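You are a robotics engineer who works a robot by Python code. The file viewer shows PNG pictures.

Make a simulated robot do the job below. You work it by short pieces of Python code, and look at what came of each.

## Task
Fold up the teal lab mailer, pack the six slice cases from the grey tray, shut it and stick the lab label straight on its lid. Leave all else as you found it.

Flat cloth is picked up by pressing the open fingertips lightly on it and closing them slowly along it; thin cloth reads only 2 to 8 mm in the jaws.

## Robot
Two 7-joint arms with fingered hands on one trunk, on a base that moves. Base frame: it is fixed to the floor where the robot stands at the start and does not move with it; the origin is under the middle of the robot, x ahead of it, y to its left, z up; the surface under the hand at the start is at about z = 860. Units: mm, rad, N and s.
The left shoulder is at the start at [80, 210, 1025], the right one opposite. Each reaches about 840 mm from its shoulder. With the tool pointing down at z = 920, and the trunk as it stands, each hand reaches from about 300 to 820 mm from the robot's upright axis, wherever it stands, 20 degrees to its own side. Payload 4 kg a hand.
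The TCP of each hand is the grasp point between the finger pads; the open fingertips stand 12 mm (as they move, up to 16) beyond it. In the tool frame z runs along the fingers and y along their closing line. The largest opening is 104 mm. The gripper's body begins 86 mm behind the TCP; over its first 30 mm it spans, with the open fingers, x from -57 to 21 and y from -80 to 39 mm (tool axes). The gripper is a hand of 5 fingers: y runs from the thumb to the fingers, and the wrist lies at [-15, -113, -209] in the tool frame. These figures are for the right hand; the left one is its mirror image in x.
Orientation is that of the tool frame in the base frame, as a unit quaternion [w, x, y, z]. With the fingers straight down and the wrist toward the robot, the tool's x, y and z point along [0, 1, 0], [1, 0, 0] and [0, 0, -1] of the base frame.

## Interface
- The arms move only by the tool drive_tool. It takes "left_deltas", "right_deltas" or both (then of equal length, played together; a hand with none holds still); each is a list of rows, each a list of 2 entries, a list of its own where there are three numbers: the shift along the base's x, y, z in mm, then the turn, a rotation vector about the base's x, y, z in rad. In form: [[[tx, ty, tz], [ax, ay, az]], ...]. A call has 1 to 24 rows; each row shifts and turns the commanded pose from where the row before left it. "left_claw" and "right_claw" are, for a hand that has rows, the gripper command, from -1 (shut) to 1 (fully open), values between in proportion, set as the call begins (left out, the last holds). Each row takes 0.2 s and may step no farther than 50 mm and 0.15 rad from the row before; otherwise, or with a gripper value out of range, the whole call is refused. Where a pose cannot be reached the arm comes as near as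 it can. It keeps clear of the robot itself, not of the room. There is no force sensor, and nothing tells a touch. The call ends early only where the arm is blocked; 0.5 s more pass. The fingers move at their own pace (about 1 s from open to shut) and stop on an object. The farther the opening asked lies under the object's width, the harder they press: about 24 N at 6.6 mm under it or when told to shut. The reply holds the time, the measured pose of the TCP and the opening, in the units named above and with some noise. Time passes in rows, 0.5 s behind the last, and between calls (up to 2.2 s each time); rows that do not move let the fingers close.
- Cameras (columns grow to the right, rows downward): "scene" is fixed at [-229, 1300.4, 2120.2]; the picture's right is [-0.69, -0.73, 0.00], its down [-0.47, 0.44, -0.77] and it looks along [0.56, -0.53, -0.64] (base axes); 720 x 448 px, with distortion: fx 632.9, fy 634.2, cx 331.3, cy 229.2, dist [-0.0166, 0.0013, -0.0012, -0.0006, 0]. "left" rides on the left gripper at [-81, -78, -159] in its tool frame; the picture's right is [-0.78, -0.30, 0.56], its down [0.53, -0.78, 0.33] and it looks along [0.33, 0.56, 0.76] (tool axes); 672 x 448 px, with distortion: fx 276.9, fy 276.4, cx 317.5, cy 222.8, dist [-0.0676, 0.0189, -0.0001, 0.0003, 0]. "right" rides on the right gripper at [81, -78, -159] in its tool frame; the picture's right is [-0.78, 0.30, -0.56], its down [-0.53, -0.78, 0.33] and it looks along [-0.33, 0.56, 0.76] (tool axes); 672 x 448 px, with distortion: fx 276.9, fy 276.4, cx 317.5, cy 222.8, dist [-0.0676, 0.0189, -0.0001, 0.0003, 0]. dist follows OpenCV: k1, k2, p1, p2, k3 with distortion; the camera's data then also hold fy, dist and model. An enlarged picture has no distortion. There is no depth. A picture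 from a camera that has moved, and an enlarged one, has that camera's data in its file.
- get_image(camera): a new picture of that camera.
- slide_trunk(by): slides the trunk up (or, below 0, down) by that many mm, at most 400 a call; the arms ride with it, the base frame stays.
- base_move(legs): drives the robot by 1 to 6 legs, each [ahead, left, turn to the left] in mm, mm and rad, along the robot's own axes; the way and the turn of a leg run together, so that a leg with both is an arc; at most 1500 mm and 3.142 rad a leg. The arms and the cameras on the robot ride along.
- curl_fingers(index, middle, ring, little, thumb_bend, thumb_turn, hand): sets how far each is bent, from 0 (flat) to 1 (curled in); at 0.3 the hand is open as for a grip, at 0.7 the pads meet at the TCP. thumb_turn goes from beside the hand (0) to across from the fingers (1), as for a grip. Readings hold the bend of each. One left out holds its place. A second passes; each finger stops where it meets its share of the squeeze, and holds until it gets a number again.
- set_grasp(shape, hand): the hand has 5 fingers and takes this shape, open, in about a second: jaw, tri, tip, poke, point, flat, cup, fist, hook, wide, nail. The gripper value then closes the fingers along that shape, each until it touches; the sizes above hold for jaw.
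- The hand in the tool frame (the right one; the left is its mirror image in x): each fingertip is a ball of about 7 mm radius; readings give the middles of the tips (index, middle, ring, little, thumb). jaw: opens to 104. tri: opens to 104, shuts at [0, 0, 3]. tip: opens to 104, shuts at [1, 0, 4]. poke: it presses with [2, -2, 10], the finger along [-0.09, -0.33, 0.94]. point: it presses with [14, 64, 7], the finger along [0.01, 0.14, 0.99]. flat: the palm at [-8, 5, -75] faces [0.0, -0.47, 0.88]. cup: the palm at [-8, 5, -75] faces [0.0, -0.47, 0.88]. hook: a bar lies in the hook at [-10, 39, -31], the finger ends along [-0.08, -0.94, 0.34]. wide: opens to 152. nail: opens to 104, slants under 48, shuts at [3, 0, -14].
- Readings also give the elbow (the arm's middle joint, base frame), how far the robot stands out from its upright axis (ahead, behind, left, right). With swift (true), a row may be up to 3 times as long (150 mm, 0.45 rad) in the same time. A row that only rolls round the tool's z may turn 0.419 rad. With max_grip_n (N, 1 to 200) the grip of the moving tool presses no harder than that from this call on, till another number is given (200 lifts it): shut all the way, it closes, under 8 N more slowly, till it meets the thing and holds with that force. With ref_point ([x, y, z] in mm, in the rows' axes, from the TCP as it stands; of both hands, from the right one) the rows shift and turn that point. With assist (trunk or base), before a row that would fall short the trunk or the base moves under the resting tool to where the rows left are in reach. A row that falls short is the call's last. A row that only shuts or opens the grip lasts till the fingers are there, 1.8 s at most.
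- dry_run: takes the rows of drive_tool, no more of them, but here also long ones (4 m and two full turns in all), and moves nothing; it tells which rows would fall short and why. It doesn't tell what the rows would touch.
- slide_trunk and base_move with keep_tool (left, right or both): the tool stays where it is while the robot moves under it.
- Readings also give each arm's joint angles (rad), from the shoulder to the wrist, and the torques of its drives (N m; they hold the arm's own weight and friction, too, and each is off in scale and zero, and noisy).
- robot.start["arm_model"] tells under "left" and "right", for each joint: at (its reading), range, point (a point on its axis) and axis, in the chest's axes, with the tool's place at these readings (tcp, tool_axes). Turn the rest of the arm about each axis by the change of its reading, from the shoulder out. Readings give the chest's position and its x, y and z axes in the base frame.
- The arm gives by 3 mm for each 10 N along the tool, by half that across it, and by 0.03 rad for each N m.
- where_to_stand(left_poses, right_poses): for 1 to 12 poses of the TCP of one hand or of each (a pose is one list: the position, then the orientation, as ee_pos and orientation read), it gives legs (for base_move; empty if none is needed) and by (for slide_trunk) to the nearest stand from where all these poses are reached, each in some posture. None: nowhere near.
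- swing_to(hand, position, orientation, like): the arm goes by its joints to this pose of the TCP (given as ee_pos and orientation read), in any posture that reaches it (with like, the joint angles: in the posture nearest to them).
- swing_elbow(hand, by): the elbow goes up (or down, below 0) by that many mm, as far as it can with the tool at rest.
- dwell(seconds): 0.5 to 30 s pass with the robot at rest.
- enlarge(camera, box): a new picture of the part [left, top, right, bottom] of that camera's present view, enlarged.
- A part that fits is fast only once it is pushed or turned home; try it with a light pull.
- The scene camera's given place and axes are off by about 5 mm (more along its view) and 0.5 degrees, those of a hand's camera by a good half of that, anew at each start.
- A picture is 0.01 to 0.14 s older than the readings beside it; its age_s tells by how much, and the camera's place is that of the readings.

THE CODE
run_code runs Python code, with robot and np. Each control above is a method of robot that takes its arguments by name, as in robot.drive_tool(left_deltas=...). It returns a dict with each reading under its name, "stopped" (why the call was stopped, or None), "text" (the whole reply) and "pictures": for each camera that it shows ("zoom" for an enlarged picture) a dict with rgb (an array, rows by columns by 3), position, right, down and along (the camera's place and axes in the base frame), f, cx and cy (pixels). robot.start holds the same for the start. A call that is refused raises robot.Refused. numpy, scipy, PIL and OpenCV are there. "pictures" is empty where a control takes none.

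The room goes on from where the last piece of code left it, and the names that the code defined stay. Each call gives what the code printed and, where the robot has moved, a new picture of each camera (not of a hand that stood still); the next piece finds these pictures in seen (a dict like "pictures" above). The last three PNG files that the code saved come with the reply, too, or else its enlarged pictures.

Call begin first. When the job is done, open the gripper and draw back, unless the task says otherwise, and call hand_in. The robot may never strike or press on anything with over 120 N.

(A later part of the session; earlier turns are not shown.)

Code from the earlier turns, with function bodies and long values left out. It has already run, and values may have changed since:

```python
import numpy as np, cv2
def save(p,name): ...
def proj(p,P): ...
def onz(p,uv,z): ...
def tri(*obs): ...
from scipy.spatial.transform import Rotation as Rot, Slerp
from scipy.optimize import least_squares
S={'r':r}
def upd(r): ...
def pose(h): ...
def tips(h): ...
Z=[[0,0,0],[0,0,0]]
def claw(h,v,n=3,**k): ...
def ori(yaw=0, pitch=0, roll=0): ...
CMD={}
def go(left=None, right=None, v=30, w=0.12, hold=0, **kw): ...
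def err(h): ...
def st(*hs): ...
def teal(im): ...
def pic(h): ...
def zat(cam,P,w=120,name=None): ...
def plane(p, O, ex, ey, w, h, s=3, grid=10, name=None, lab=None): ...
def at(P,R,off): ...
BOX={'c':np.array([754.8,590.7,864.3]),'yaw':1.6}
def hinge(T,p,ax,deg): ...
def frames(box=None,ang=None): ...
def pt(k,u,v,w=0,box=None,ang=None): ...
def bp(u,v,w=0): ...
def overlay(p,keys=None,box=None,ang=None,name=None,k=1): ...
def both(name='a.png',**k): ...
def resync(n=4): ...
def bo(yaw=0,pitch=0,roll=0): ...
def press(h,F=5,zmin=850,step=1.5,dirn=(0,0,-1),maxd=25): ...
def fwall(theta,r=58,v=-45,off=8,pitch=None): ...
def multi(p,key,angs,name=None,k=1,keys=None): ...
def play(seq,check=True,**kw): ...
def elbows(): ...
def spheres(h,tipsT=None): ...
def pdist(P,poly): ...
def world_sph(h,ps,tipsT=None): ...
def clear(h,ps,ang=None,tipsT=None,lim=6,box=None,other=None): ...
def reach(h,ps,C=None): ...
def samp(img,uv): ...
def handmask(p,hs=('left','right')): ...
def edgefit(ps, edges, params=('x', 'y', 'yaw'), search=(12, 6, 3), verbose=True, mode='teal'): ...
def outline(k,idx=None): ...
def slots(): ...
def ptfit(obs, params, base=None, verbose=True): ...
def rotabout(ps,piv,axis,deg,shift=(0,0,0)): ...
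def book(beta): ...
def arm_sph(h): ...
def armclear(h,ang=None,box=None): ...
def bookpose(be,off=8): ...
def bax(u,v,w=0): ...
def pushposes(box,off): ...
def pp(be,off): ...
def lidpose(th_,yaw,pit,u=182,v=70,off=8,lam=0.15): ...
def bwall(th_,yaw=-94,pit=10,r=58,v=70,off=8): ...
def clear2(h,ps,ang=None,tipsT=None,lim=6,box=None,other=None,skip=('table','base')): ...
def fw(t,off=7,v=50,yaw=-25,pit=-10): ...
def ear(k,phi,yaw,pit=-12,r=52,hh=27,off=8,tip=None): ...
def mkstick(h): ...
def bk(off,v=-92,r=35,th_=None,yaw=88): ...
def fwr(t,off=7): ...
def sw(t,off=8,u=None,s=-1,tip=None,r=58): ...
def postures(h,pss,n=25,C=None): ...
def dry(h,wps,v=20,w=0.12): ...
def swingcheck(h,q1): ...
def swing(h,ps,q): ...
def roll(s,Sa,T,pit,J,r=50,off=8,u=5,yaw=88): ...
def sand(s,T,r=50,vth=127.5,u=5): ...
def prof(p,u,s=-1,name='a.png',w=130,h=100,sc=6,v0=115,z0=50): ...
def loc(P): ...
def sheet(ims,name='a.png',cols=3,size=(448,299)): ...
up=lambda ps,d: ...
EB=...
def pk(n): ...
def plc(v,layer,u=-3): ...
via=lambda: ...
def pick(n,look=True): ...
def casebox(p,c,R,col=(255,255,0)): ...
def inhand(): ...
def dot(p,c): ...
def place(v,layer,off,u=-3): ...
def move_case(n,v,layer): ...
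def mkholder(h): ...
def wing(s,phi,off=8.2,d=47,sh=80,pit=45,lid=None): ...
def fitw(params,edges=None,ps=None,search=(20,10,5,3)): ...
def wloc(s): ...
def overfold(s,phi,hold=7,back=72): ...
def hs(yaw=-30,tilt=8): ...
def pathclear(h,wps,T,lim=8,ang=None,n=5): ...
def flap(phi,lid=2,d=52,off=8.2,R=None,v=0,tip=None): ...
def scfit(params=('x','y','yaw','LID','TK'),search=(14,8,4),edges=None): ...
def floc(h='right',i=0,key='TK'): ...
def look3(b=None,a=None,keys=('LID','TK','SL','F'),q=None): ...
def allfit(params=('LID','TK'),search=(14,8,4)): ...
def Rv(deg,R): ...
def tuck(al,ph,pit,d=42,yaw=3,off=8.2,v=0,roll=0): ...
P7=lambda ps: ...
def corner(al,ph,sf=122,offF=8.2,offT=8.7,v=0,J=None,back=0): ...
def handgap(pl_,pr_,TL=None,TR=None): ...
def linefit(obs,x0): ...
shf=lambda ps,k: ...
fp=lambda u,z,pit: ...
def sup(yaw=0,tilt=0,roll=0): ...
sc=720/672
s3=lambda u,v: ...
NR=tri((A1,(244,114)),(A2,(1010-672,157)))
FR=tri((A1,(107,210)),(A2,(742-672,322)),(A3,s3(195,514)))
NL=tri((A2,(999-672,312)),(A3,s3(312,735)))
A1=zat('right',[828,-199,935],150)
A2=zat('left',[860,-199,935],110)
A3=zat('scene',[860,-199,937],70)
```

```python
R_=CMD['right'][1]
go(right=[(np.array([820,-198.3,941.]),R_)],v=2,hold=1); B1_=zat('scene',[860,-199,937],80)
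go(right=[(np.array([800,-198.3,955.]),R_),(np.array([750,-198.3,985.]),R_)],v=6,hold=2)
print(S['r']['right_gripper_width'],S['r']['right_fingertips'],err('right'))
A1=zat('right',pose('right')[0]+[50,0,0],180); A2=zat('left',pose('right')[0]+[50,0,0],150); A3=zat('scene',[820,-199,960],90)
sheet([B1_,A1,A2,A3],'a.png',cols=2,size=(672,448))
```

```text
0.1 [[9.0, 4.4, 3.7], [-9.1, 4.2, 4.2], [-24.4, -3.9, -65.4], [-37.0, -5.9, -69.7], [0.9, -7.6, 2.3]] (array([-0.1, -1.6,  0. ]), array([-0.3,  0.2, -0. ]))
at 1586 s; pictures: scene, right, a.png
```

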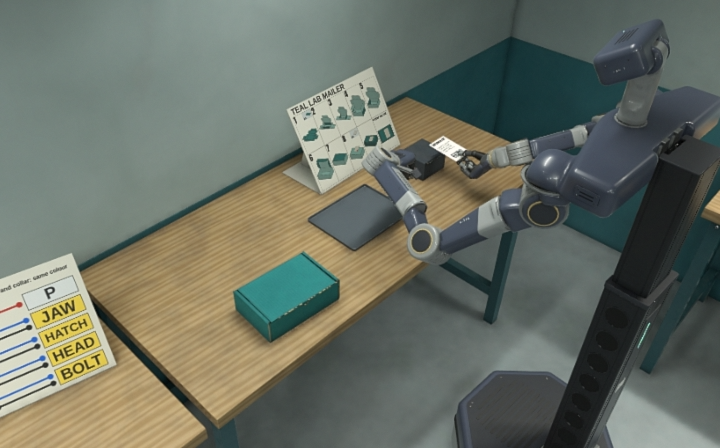

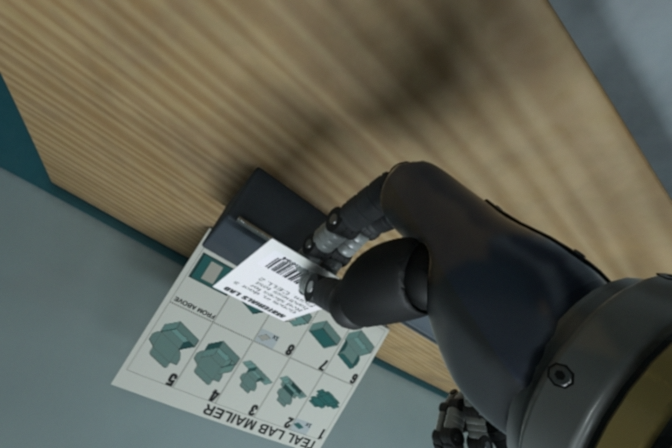

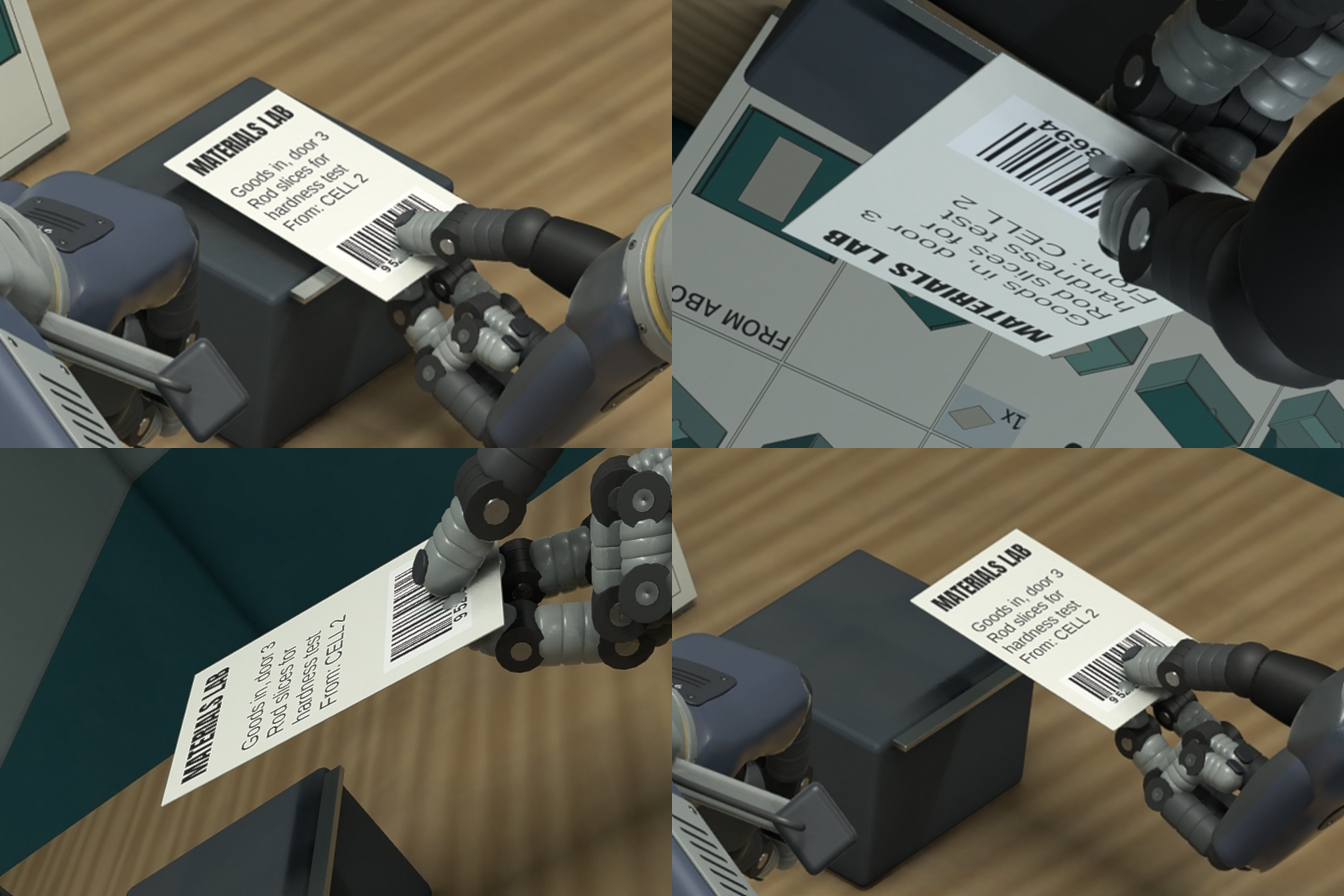

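```python
go(right=[(np.array([690,-190,1030.]),sup(0,8))],left=[(np.array([700,90,1060.]),ori(-70,15))],v=12,w=0.04,hold=1)
r=upd(robot.base_move(legs=[[20,720,0]])); print(r['stopped'],r['robot x, y, heading']); resync(2); st(); elbows()
print(S['r']['right_fingertips'])
def labcorners(p,guess=None):
    im=p['rgb'].astype(np.float32); g=im.min(2); sat=(im.max(2)-im.min(2))/(im.max(2)+1)
    return g,sat
c0=pose('right')[0]+pose('right')[1].apply([0,0,50])
A1=zat('right',c0,190); A2=zat('left',c0,170); A3=zat('scene',c0,80)
sheet([A1,A2,A3],'a.png',cols=2,size=(672,448))
```

```text
None [199.0, 705.8, -0.007]
left pos [ 723.5  818.9 1058.9] err [-0.  -1.1 -0.2] [0. 0. 0.] w 0.1 q [ 0.8  0.9 -0.9  1.5  1.5 -1.4 -0.8]
right pos [ 713.   539.4 1030.6] err [-0.5 -0.3  0.1] [-0. -0.  0.] w 0.1 q [ 0.9  1.2 -1.8  2.1  0.3 -1.3 -1.8]
elbows [438.0, 1084.6, 1090.9] [429.6, 267.5, 1163.3]
[[9.0, 4.4, 3.7], [-9.0, 2.6, 4.0], [-24.4, -3.9, -65.4], [-37.0, -5.9, -69.7], [0.9, -7.6, 2.3]]
at 1594 s; pictures: scene, right, left, a.png
```

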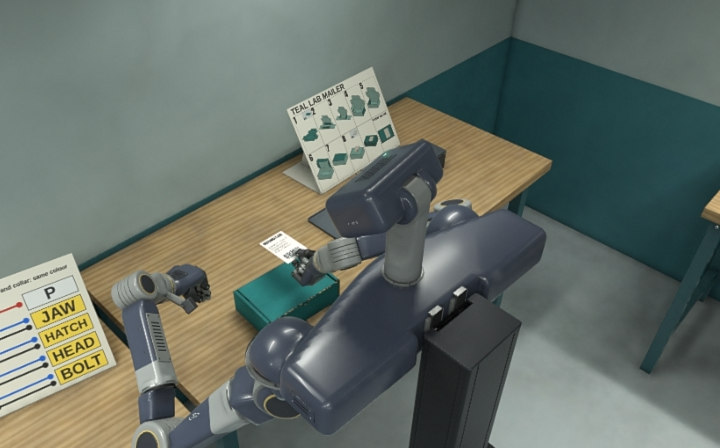

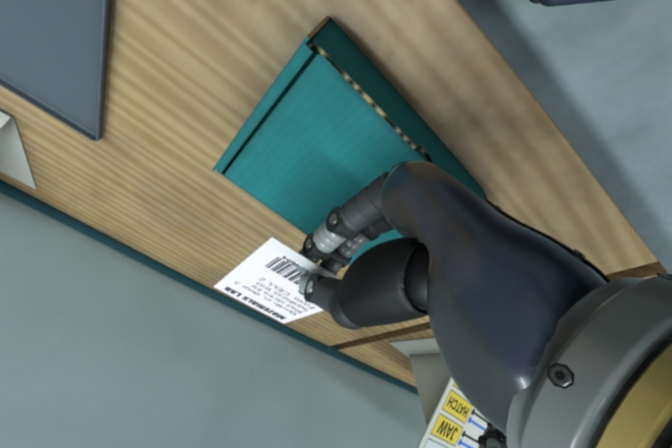

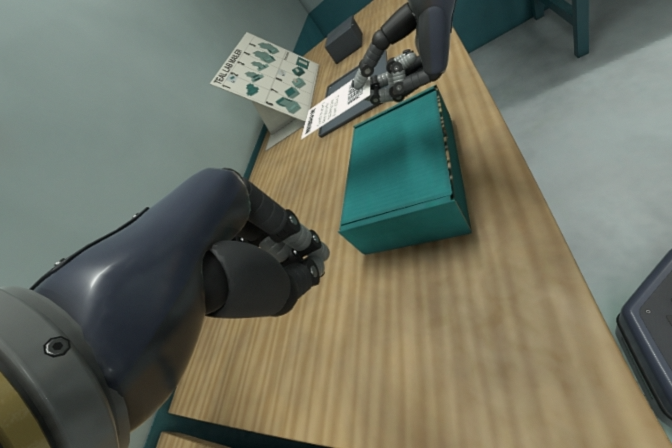

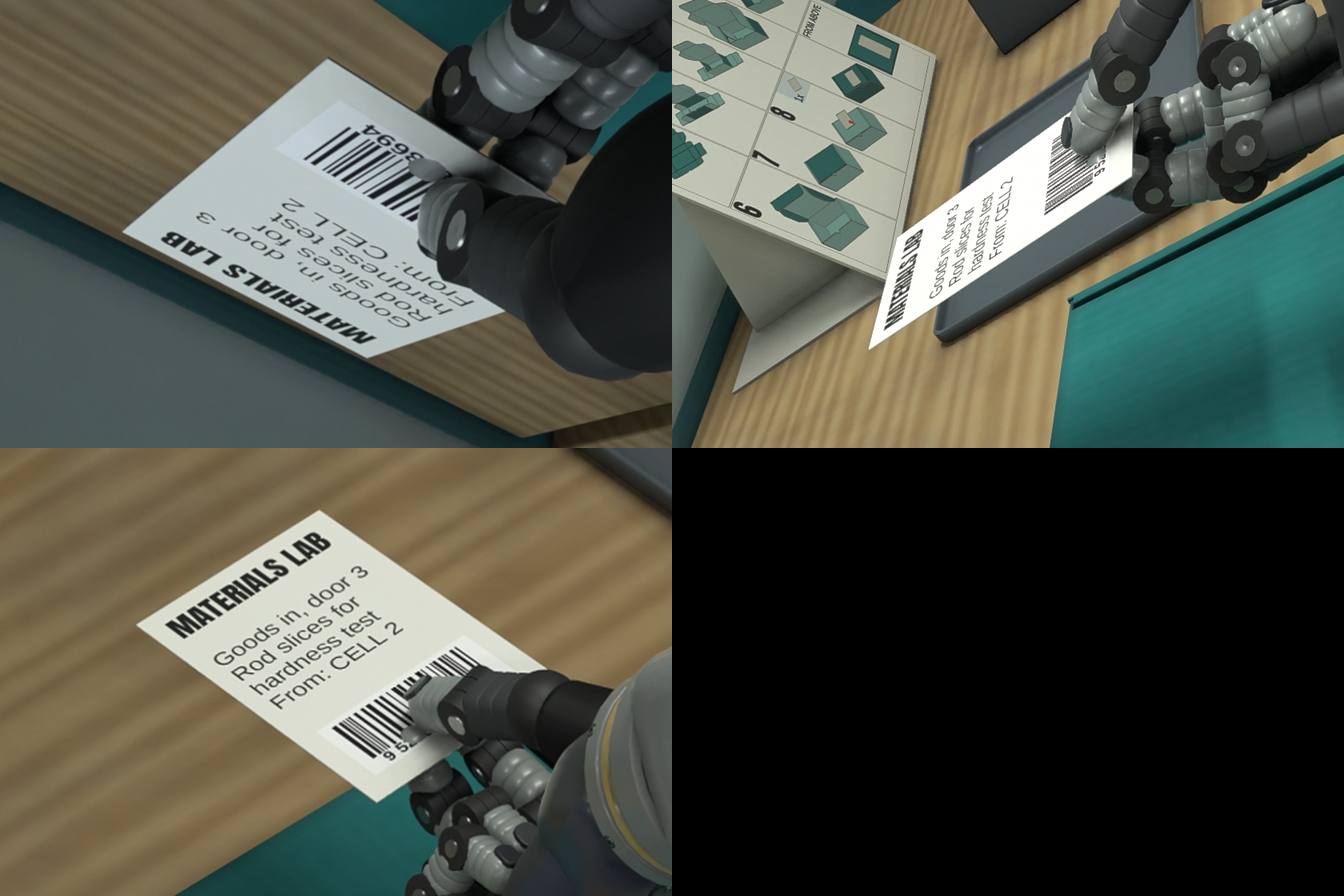

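```python
LC={'NR':(-58,-38,0),'FR':(58,-38,0),'FL':(58,38,0),'NL':(-58,38,0)}
def labfit(obs,c0,R0,w=None):
    def f(x): 
        R=Rot.from_rotvec(x[3:6])*R0; return np.concatenate([(proj(p,c0+x[:3]+R.apply(LC[k]))-uv)*np.linalg.norm(c0-p['position'])/p['f'] for p,k,uv in obs])
    s=least_squares(f,np.zeros(6)); R=Rot.from_rotvec(s.x[3:6])*R0; c=c0+s.x[:3]
    print('label',c,'yaw,pitch,roll',np.round(R.as_euler('ZYX',degrees=True),1),'res mm',np.round(np.linalg.norm(s.fun.reshape(-1,2),axis=1),1)); return c,R
o1=[(A1,'NR',(329,58)),(A1,'FR',(123,231)),(A1,'FL',(367,358))]; o2=[(A2,'FL',(197,349)),(A2,'NL',(462,176)),(A2,'FR',(227,235))]; o3=[(A3,'FR',s3(319,510)),(A3,'FL',s3(136,624)),(A3,'NL',s3(377,802))]
I_=Rot.identity()
c,R=labfit(o1+o2+o3,c0,I_); labfit(o1,c0,I_); labfit(o2+o3,c0,I_); labfit(o1+o3,c0,I_)
ph,Rh=pose('right'); LT=(Rh.inv().apply(c-ph),Rh.inv()*R); print(LT[0])
b,a=edgefit([pic('left'),pic('right'),pic('scene')],EB,search=(6,4,3))
```

```text
label [ 758.7  540.7 1032.1] yaw,pitch,roll [0.7 1.7 2.2] res mm [1.9 2.5 3.8 0.9 1.3 1.7 3.1 1.5 3.2]
label [ 754.2  540.9 1031.9] yaw,pitch,roll [1.7 2.4 1.3] res mm [0. 0. 0.]
label [ 760.7  538.1 1032.1] yaw,pitch,roll [0.6 2.3 0.2] res mm [0.7 1.  1.1 1.  0.7 1.4]
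label [ 758.   540.8 1032.6] yaw,pitch,roll [1.  2.  3.2] res mm [1.7 1.7 3.9 3.8 1.3 2.4]
[-0.9 -7.8 45. ]
fit [116, 15, 73] med 0.50 [724.6 569.1 863.5] -1.84 {}
at 1594 s; pictures: none, as the robot has not moved
```

```python
BOX['c']=np.array([724.5,568.2,863.5]); BOX['yaw']=-2.4
TT=np.array(S['r']['right_fingertips'])
def lay(th,h=0,du=0,dv=0,dyaw=0,droll=0):
    RL=Rot.from_euler('ZYX',[BOX['yaw']+dyaw,th,droll],degrees=True); far=bp(57.7+du,-19.8+dv,72+h); c=far-RL.apply([58,0,0])
    Rh=RL*LT[1].inv(); return (c-Rh.apply(LT[0]),Rh)
for th in (10,12,14,16,18): print(th,loc(lay(th)[0]),clear2('right',lay(th),tipsT=TT,lim=12))
dry('right',[lay(15,30),lay(15,0),(lay(15,0)[0]+bax(-50,0,10),lay(15,0)[1])])
go(right=[lay(15,35),lay(15,10)],v=6,w=0.03,hold=2)
go(left=[(bp(45,120,150),bo(-80,25))],v=15,hold=2)
c0=bp(0,-20,90)
A1=zat('right',c0,300); A2=zat('left',c0,260); A3=zat('scene',c0,110)
sheet([A1,A2,A3],'a.png',cols=2,size=(672,448))
```

```text
10 [-44.8 -20.7  87.2] {'F/mid2': -3, 'LID/mid2': -8, 'TK/mid2': -7}
12 [-44.2 -20.7  90.8] {'F/mid2': -2, 'LID/mid2': -3, 'TK/mid2': -3}
14 [-43.5 -20.7  94.3] {'F/mid1': -1, 'LID/mid2': 1, 'TK/mid2': 1}
16 [-42.7 -20.7  97.8] {'F/mid2': 2, 'LID/mid2': 6, 'TK/mid2': 6}
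18 [-41.7 -20.7 101.3] {'F/mid1': 6, 'LID/mid2': 10, 'TK/mid2': 10}
every row is in reach
at 1600 s; pictures: scene, right, left, a.png
```

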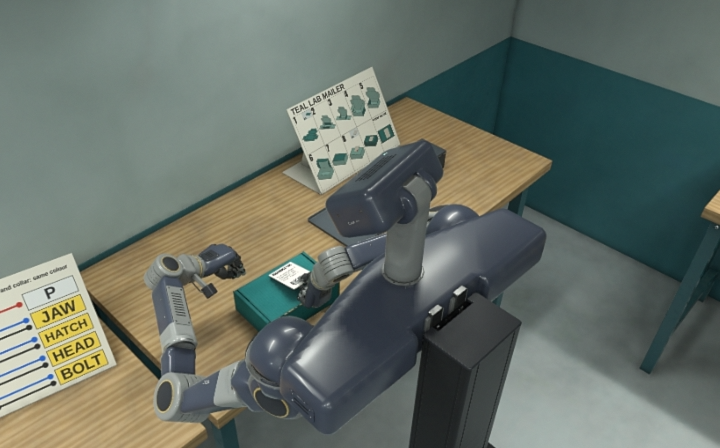

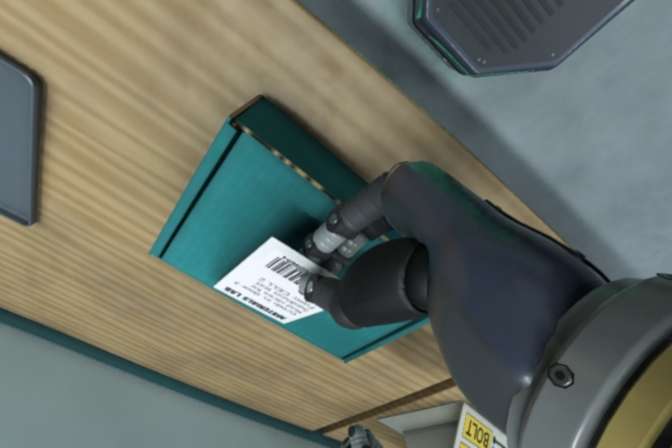

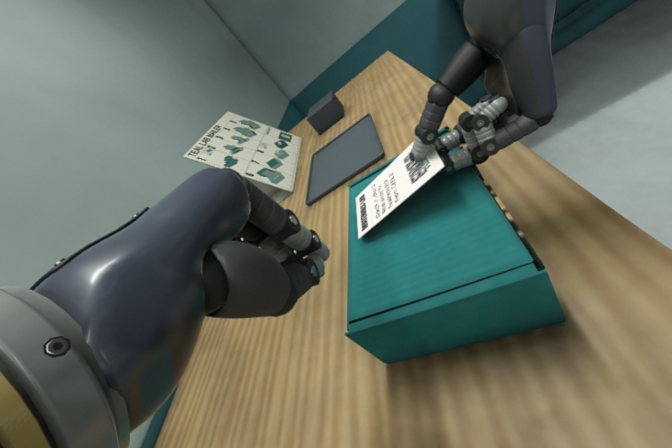

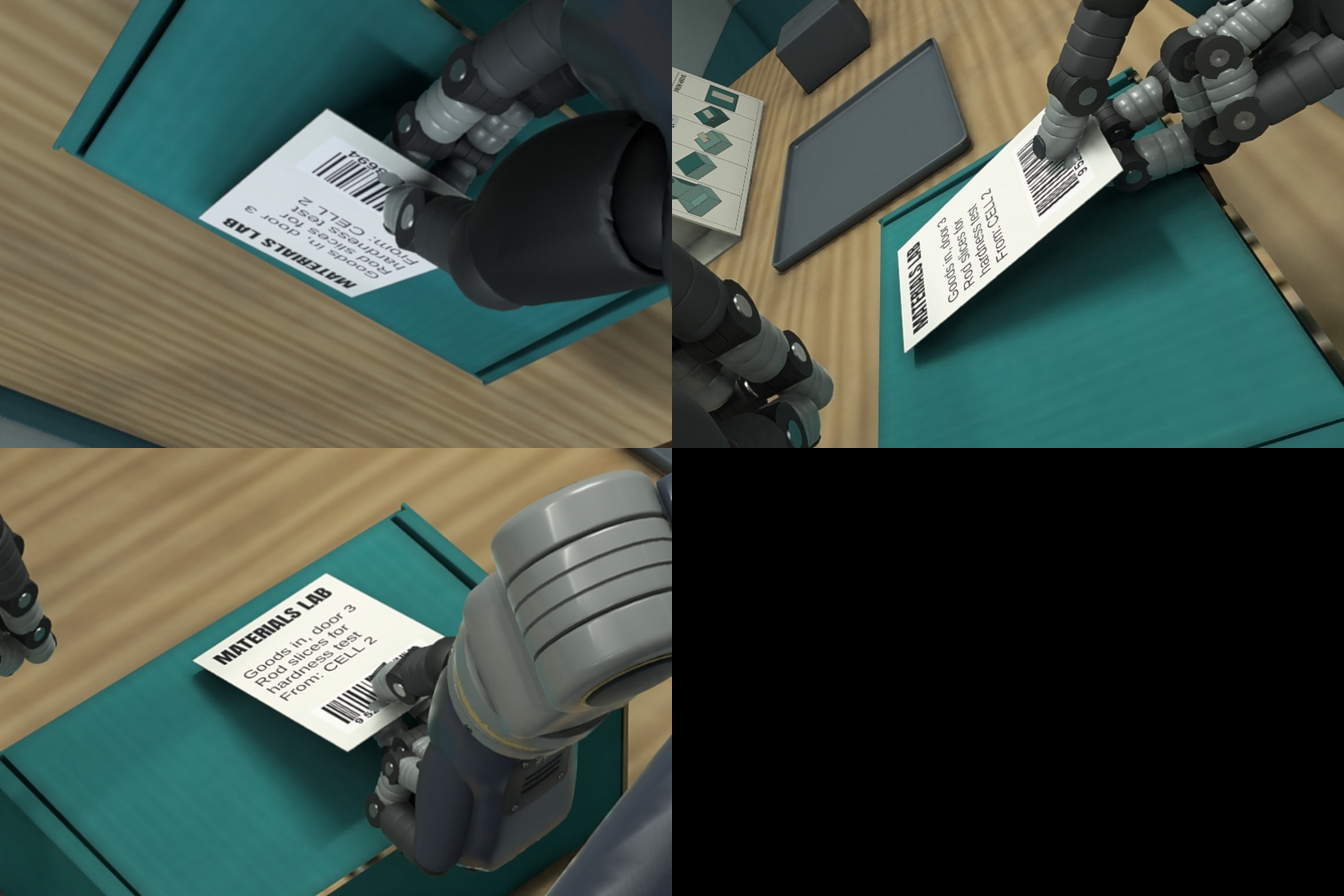

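```python
BRc,e=tri((A1,(84,155)),(A2,(211,224)),(A3,s3(389,517))); print('lid back right',loc(BRc),e)
FRc,e=tri((A1,(199,218)),(A2,(226,252)),(A3,s3(327,573))); print('label FR',loc(FRc),e)
FLc,e=tri((A1,(352,297)),(A2,(232,353)),(A3,s3(193,660))); print('label FL',loc(FLc),e)
NLc,e=tri((A2,(450,171)),(A3,s3(348,752))); print('label NL',loc(NLc),e, 'FL(2,3)',loc(tri((A2,(232,353)),(A3,s3(193,660)))[0]))
ang2=lambda a,b:np.degrees(np.arctan2(-(b-a)[0],(b-a)[1]))
zl=BRc[2]; zf=(FRc[2]+FLc[2])/2
for nm,p,l1,l2,m1,m2 in (('right',A1,(84,155),(477,378),(199,218),(352,297)),('left',A2,(211,224),(207,447),(226,252),(232,353)),('scene',A3,s3(389,517),s3(2,753),s3(327,573),s3(193,660))):
    print(nm,'lid edge',ang2(onz(p,l1,zl),onz(p,l2,zl)).round(2),'label edge',ang2(onz(p,m1,zf),onz(p,m2,zf)).round(2))
c,R=labfit([(A1,'FR',(199,218)),(A1,'FL',(352,297)),(A1,'NR',(327,108)),(A2,'FR',(226,252)),(A2,'FL',(232,353)),(A2,'NL',(450,171)),(A3,'FR',s3(327,573)),(A3,'FL',s3(193,660)),(A3,'NL',s3(348,752))],c0,I_)
```

```text
lid back right [  73.9 -109.2   71.9] [4.2, 2.0, 2.6]
label FR [ 57.4 -58.4  81.5] [2.9, 1.1, 2.0]
label FL [55.2 18.5 80.8] [3.2, 1.4, 2.1]
label NL [-53.6  15.3 109.9] [0.4, 0.4] FL(2,3) [57.9 16.1 79.8]
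right lid edge -3.42 label edge 0.36
left lid edge -2.65 label edge -0.76
scene lid edge -2.07 label edge -0.34
label [724.8 547.1 958.5] yaw,pitch,roll [-2.  14.8  0.5] res mm [2.1 4.3 2.1 1.9 0.  2.  2.8 0.9 1.6]
at 1600 s; pictures: none, as the robot has not moved
```

```python
K=dict(du=-1.5,dv=-1,dyaw=-1.0,droll=0)
go(right=[lay(16,6,**K)],v=3,w=0.02,hold=1); go(right=[lay(16,2.5,**K)],v=2,hold=2)
fe=bp(57,-20,73)
ims=[zat('left',fe,110),zat('scene',fe,45)]
go(right=[lay(16,0,**K)],v=2,hold=2)
ims+=[zat('left',fe,110),zat('scene',fe,45)]
print(err('right'),S['r']['right_fingertips'])
sheet(ims,'a.png',cols=2,size=(672,448))
```

```text
(array([-1.6, -1. , -0.9]), array([ 0.1, -0. ,  0.3])) [[9.0, 4.4, 3.7], [-9.0, 2.6, 4.0], [-24.4, -3.9, -65.4], [-37.0, -5.9, -69.7], [0.9, -7.6, 2.3]]
at 1603 s; pictures: scene, right, a.png
```

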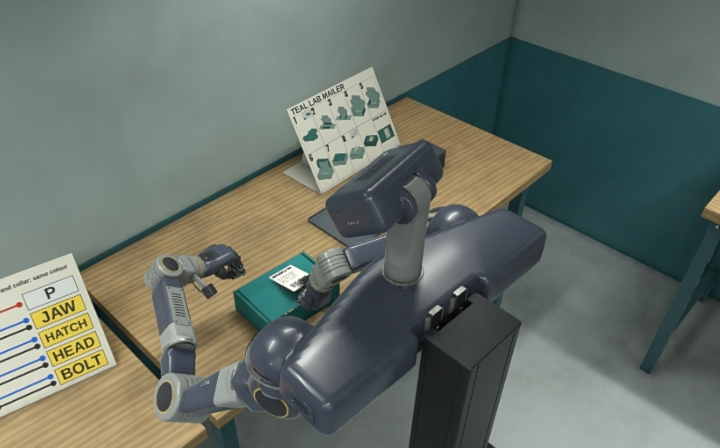

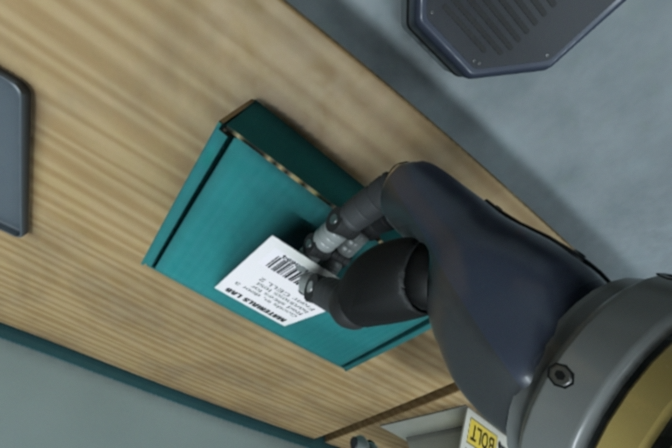

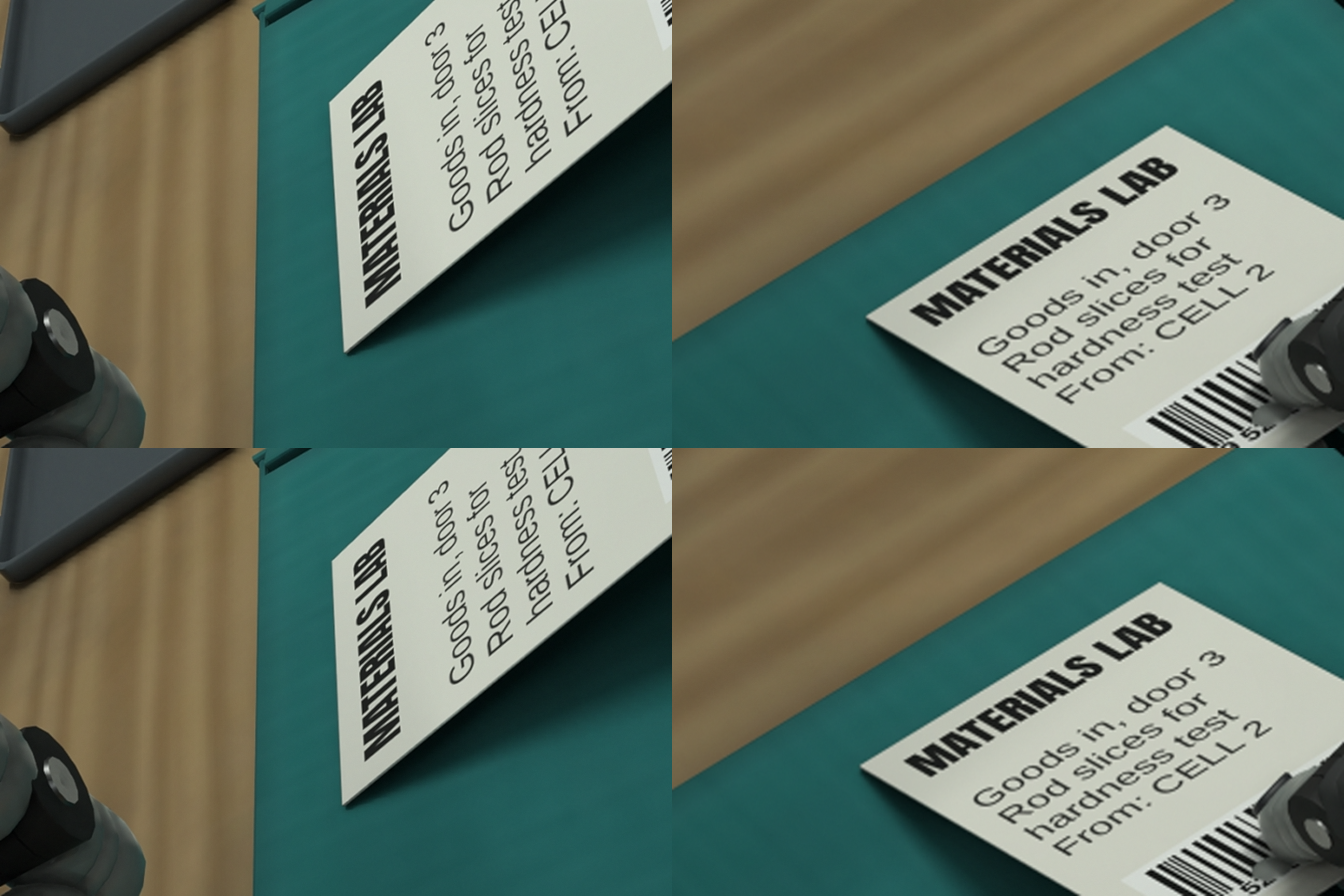

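```python
zl=935.3; pL,pS=ims[2],ims[3]
s4=lambda u,v:((u-672)*720/672,(v-448)*450/448)
print('scene',ang2(onz(pS,s4(1228,450),zl),onz(pS,s4(673,788),zl)).round(2),ang2(onz(pS,s4(1160,583),zl),onz(pS,s4(860,767),zl)).round(2),loc(onz(pS,s4(1160,583),zl)),loc(onz(pS,s4(860,767),zl)),loc(onz(pS,s4(950,619),zl)))
print('left',ang2(onz(pL,(260,30),zl),onz(pL,(253,446),zl)).round(2),ang2(onz(pL,(332,113),zl),onz(pL,(343,356),zl)).round(2),loc(onz(pL,(332,113),zl)),loc(onz(pL,(343,356),zl)),loc(onz(pL,(256,240),zl)))
pS2=zat('scene',bp(20,-10,72),100); pL2=zat('left',bp(20,-10,72),260)
save(np.hstack([plane(pS2,bp(0,0,72),bax(0,-1,0),bax(1,0,0),270,190,s=3,grid=0),plane(pL2,bp(0,0,72),bax(0,-1,0),bax(1,0,0),270,190,s=3,grid=0)]),'a.png')
```

```text
scene -2.09 -2.21 [ 58.  -59.   71.8] [57.7 16.7 71.8] [ 78.  -20.9  71.8]
left -2.38 -2.11 [ 57.4 -59.9  71.8] [57.1 15.9 71.8] [ 77.3 -30.4  71.8]
at 1603 s; pictures: a.png
```

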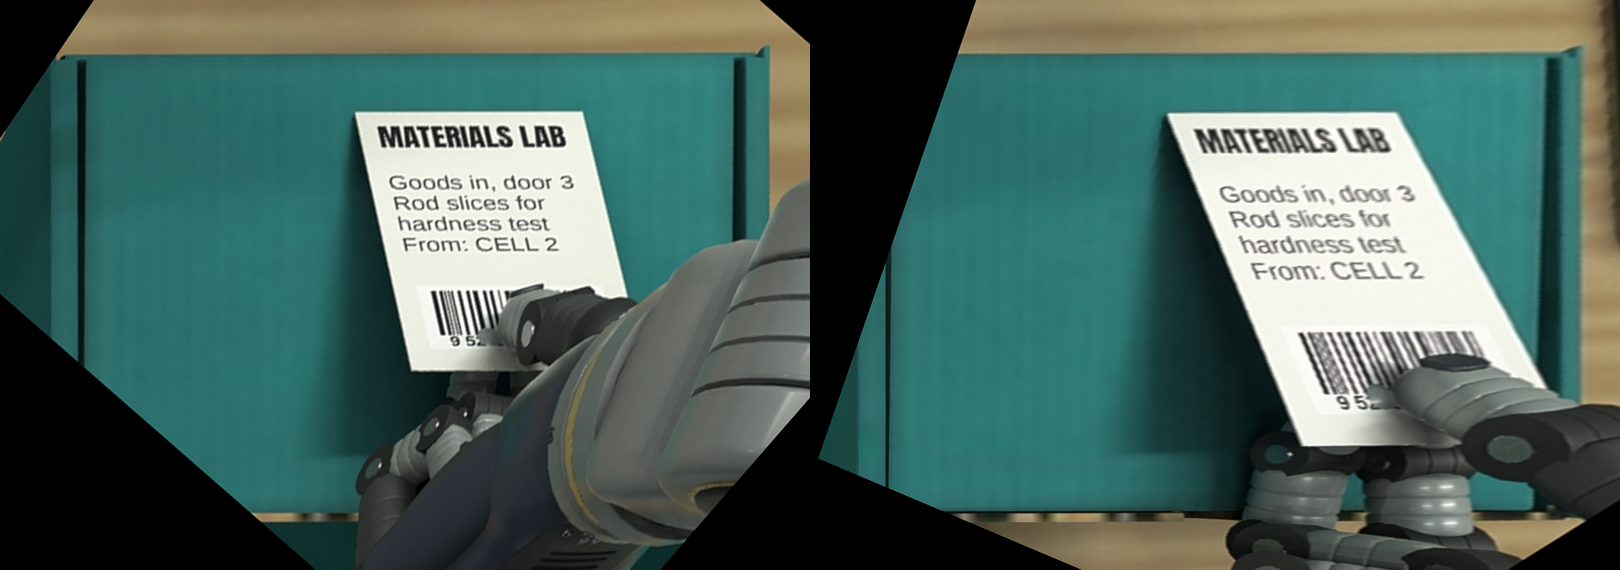

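```python
print(S['r']['right_bend'])
upd(robot.drive_tool(right_deltas=[Z],max_grip_n=2)); 
upd(robot.curl_fingers(hand='right',thumb_bend=0.56)); upd(robot.dwell(seconds=1.5)); print(S['r']['right_fingertips'],S['r']['right_bend'])
def topv():
    pS2=zat('scene',bp(20,-10,72),100); return plane(pS2,bp(0,0,72),bax(0,-1,0),bax(1,0,0),270,180,s=2.49,grid=0)
ims=[topv(),zat('left',bp(0,-20,85),200)]
sheet(ims,'a.png',cols=2,size=(672,448))
```

```text
[0.7, 0.71, 1.0, 1.0, 0.69, 1.0]
[[9.0, 4.4, 3.7], [-8.7, 2.9, 3.7], [-24.7, -5.5, -64.2], [-35.8, -6.3, -68.4], [-1.0, -20.8, 4.5]] [0.7, 0.71, 1.0, 1.0, 0.67, 1.0]
at 1606 s; pictures: scene, right, a.png
```

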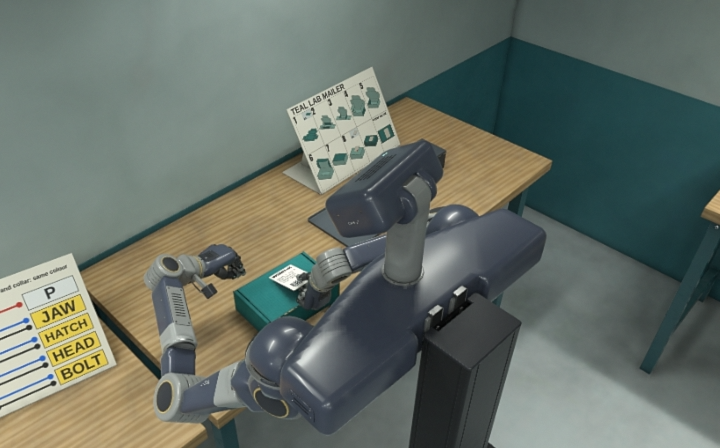

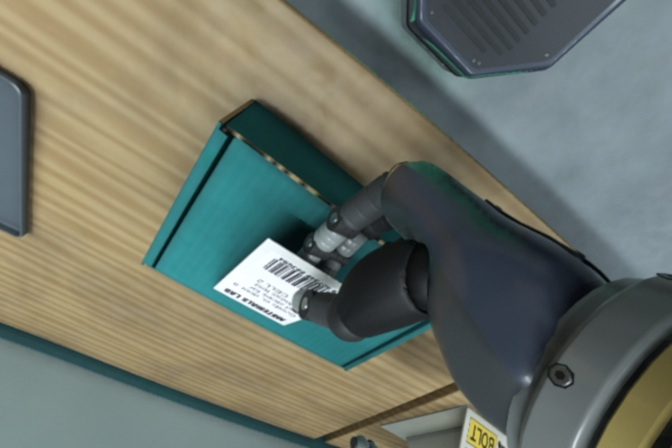

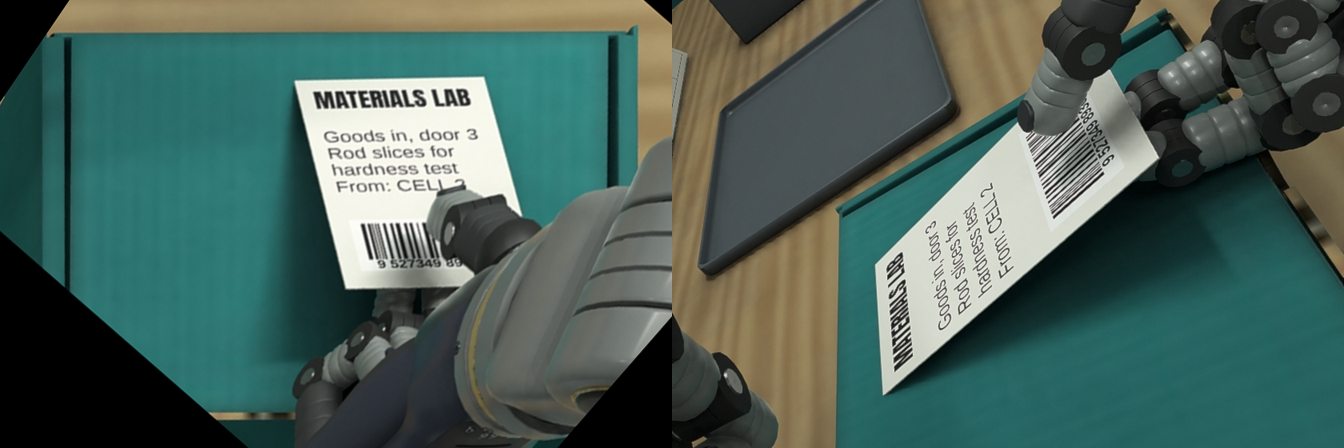

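```python
def labrect(im,s=2.49):
    g=im.astype(int).min(2); m=(g>150).astype(np.uint8); m=cv2.morphologyEx(m,cv2.MORPH_CLOSE,np.ones((15,15),np.uint8)); n,l,st_,ce=cv2.connectedComponentsWithStats(m); k=1+st_[1:,4].argmax(); m=l==k
    cols=np.where(m.any(0))[0]; top=m.argmax(0); y0=top[cols].min(); cs=[c for c in cols if top[c]<y0+12][8:-8]
    A=np.polyfit(cs,top[cs],1); return 'far edge u %.1f, v %.1f..%.1f, angle %.2f'%((im.shape[0]/2-np.polyval(A,np.mean(cs)))/s,(im.shape[1]/2-cs[0]+8)/s,(im.shape[1]/2-cs[-1]-8)/s,-np.degrees(np.arctan(A[0])))
print(labrect(ims[0]))
go(right=[(CMD['right'][0]+bax(-5,0,0),CMD['right'][1])],v=2,hold=2)
ims=[topv(),zat('left',bp(0,-20,85),200)]; print(labrect(ims[0]))
sheet(ims,'a.png',cols=2,size=(672,448))
```

```text
far edge u 58.5, v 16.7..-60.4, angle 1.16
far edge u 58.3, v 16.7..-60.4, angle 1.28
at 1608 s; pictures: scene, right, a.png
```

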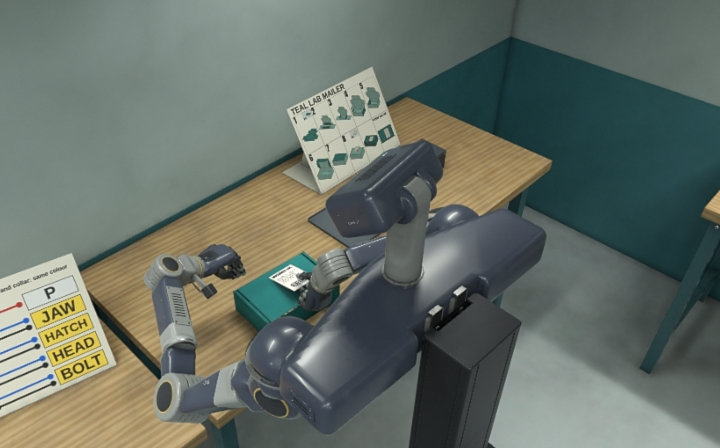

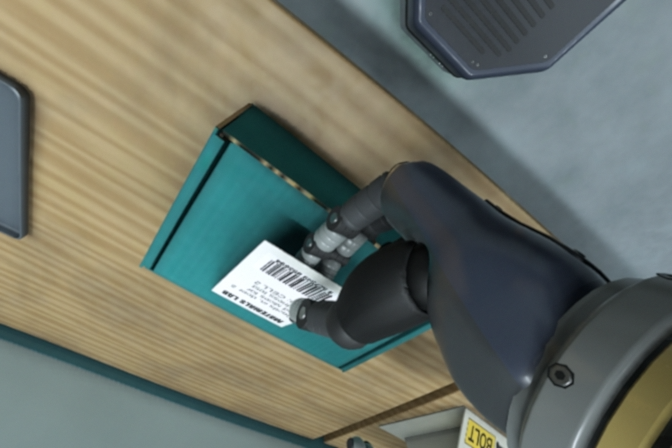

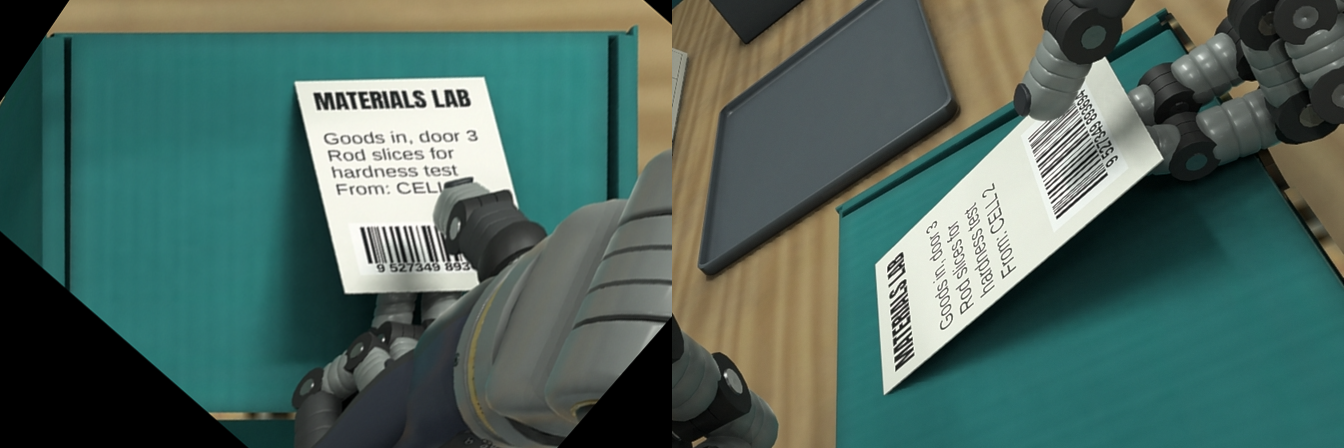

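```python
ims=[]
for d_ in (-6,-5,-6):
    go(right=[(CMD['right'][0]+bax(d_,0,0),CMD['right'][1])],v=1.5,hold=1)
    t_=topv(); print(labrect(t_)); ims+=[t_,zat('left',bp(0,-20,85),200)]
sheet(ims,'a.png',cols=2,size=(672,448))
```

```text
far edge u 57.7, v 16.7..-60.4, angle 1.07
far edge u 57.3, v 16.7..-60.0, angle 0.96
far edge u 60.5, v 16.7..-59.2, angle -2.00
at 1611 s; pictures: scene, right, a.png
```

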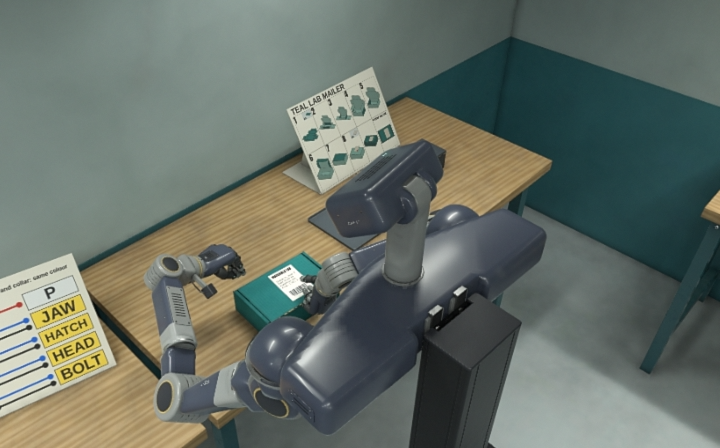

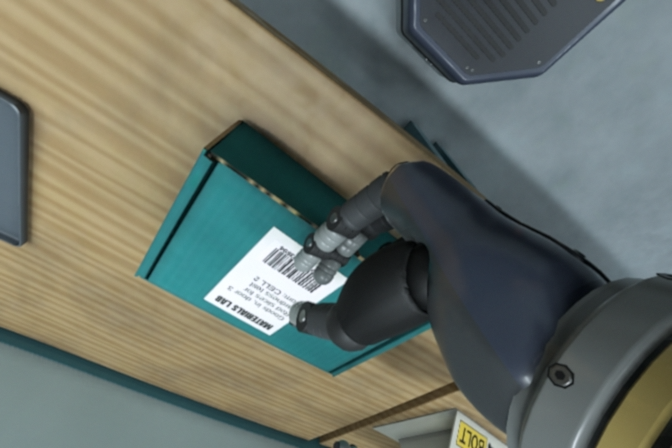

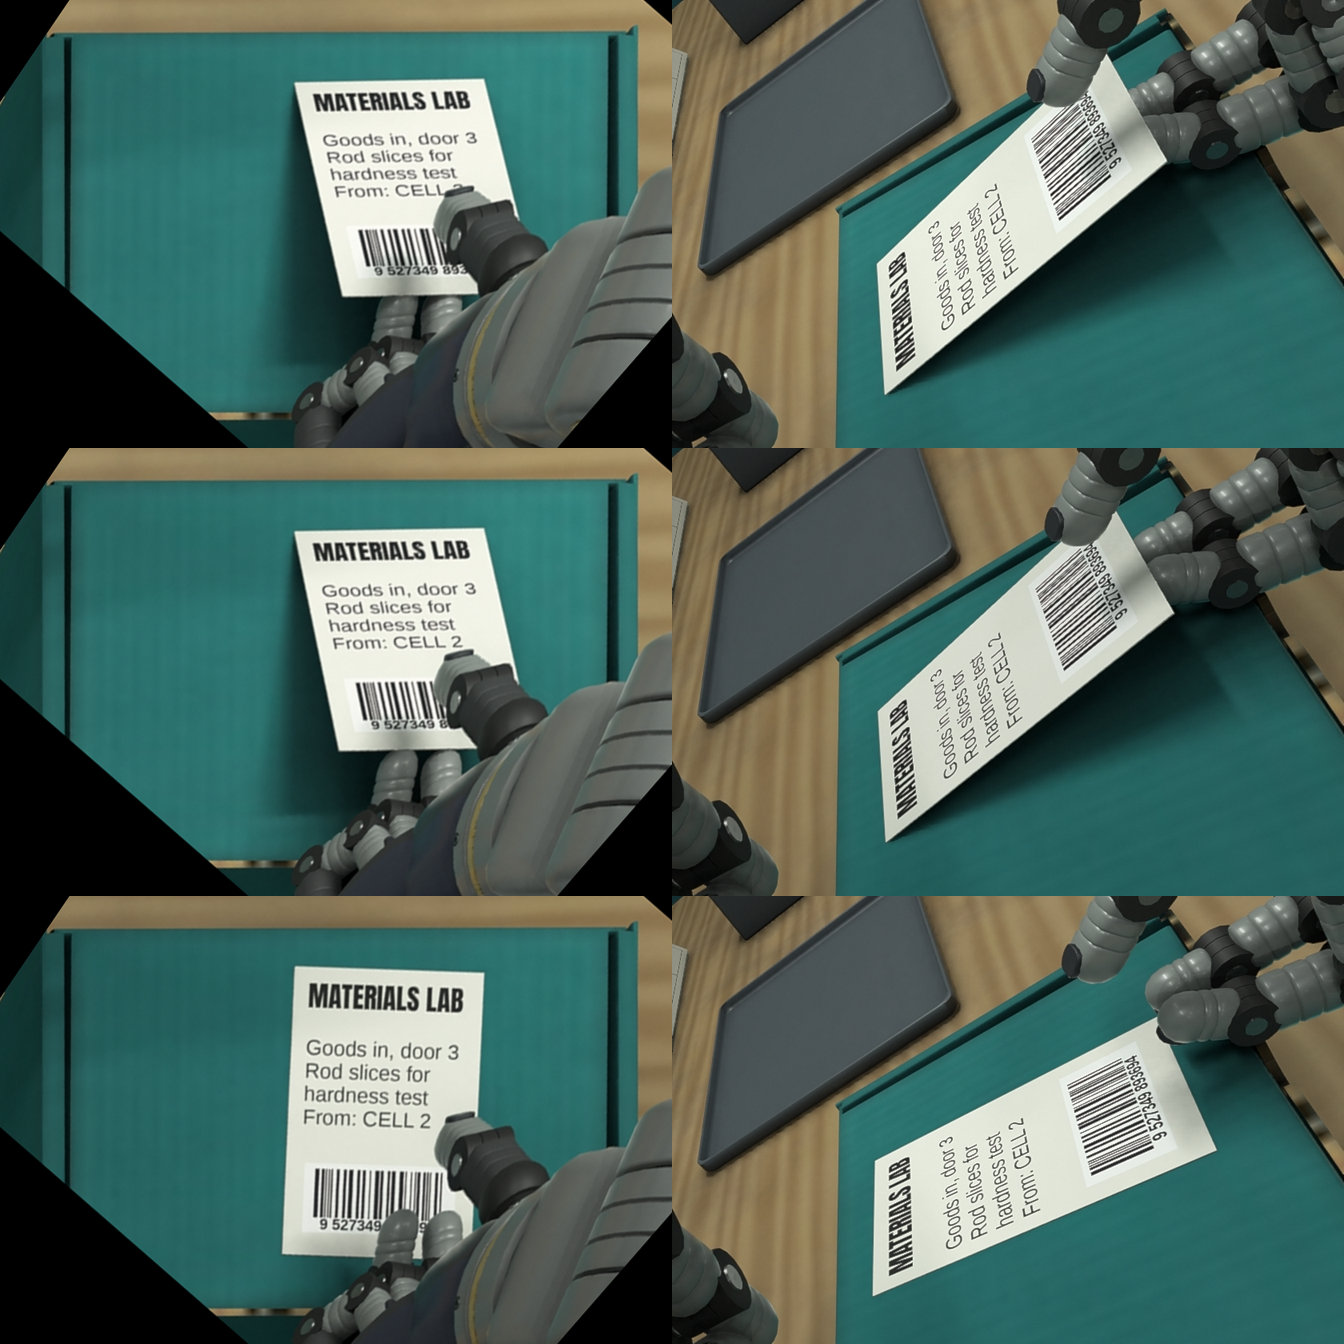

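```python
R_=CMD['right'][1]
wr=[(CMD['right'][0]+bax(-25,0,15),R_),(bp(-110,-120,170),R_)]; dry('right',wr)
go(right=wr,v=12,hold=2)
def labmeas(p,name=None):
    s=4; Lp=frames()['LID']; O=bp(0,0,70.7); ex=bax(0,-1,0); ey=bax(np.cos(np.radians(1.1)),0,np.sin(np.radians(1.1)))
    im=plane(p,O,ex,ey,260,180,s=s,grid=0); f=im.astype(np.float32)
    m=(f.min(2)>140).astype(np.uint8); m=cv2.morphologyEx(m,cv2.MORPH_CLOSE,np.ones((25,25),np.uint8)); m[:50]=0; m[-50:]=0; m=cv2.morphologyEx(m,cv2.MORPH_OPEN,np.ones((15,15),np.uint8))
    n,l,st_,ce=cv2.connectedComponentsWithStats(m); k=1+st_[1:,4].argmax(); m=l==k; x0,y0,w_,h_=st_[k,:4]
    def rob(xs,ys):
        A=np.polyfit(xs,ys,1)
        for i in range(4): r=np.abs(np.polyval(A,xs)-ys); ok=r<max(1.2,2*np.median(r)); A=np.polyfit(xs[ok],ys[ok],1)
        return A
    xs=np.arange(x0+35,x0+w_-35); ys=np.arange(y0+30,y0+h_-30)
    T=rob(xs,m.argmax(0)[xs]); Bm=rob(xs,m.shape[0]-m[::-1].argmax(0)[xs]); L=rob(ys,m.argmax(1)[ys]); Rr=rob(ys,m.shape[1]-m[:,::-1].argmax(1)[ys])
    t=teal(im); xs2=np.arange(150,im.shape[1]-150); g=cv2.GaussianBlur(t,(0,0),1.5); e=(g[8:100]-g[4:96]).argmax(0)+6; Bk=rob(xs2,e[xs2])
    d=lambda A:np.degrees(np.arctan(A[0]))
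    cu=(im.shape[0]/2-(np.polyval(T,xs.mean())+np.polyval(Bm,xs.mean()))/2)/s; cv_=(im.shape[1]/2-(np.polyval(L,ys.mean())+np.polyval(Rr,ys.mean()))/2)/s
    print('centre u %.1f v %.1f | edges far %.1f near %.1f left %.1f right %.1f | lid back edge %.1f at u %.1f'%(cu,cv_,-d(T),-d(Bm),d(L),d(Rr),-d(Bk),(im.shape[0]/2-np.polyval(Bk,xs.mean()))/s))
    return im
i1=labmeas(zat('scene',bp(0,0,72),120)); i2=labmeas(zat('left',bp(0,-10,72),300))
sheet([i1,i2],'a.png',cols=2,size=(780,540))
```

```text
every row is in reach
centre u 3.5 v -19.7 | edges far -1.9 near -1.9 left -2.0 right -2.0 | lid back edge 0.2 at u 77.1
centre u 2.9 v -20.3 | edges far -1.9 near -2.1 left -1.9 right -2.0 | lid back edge 0.1 at u 77.2
at 1614 s; pictures: scene, right, a.png
```

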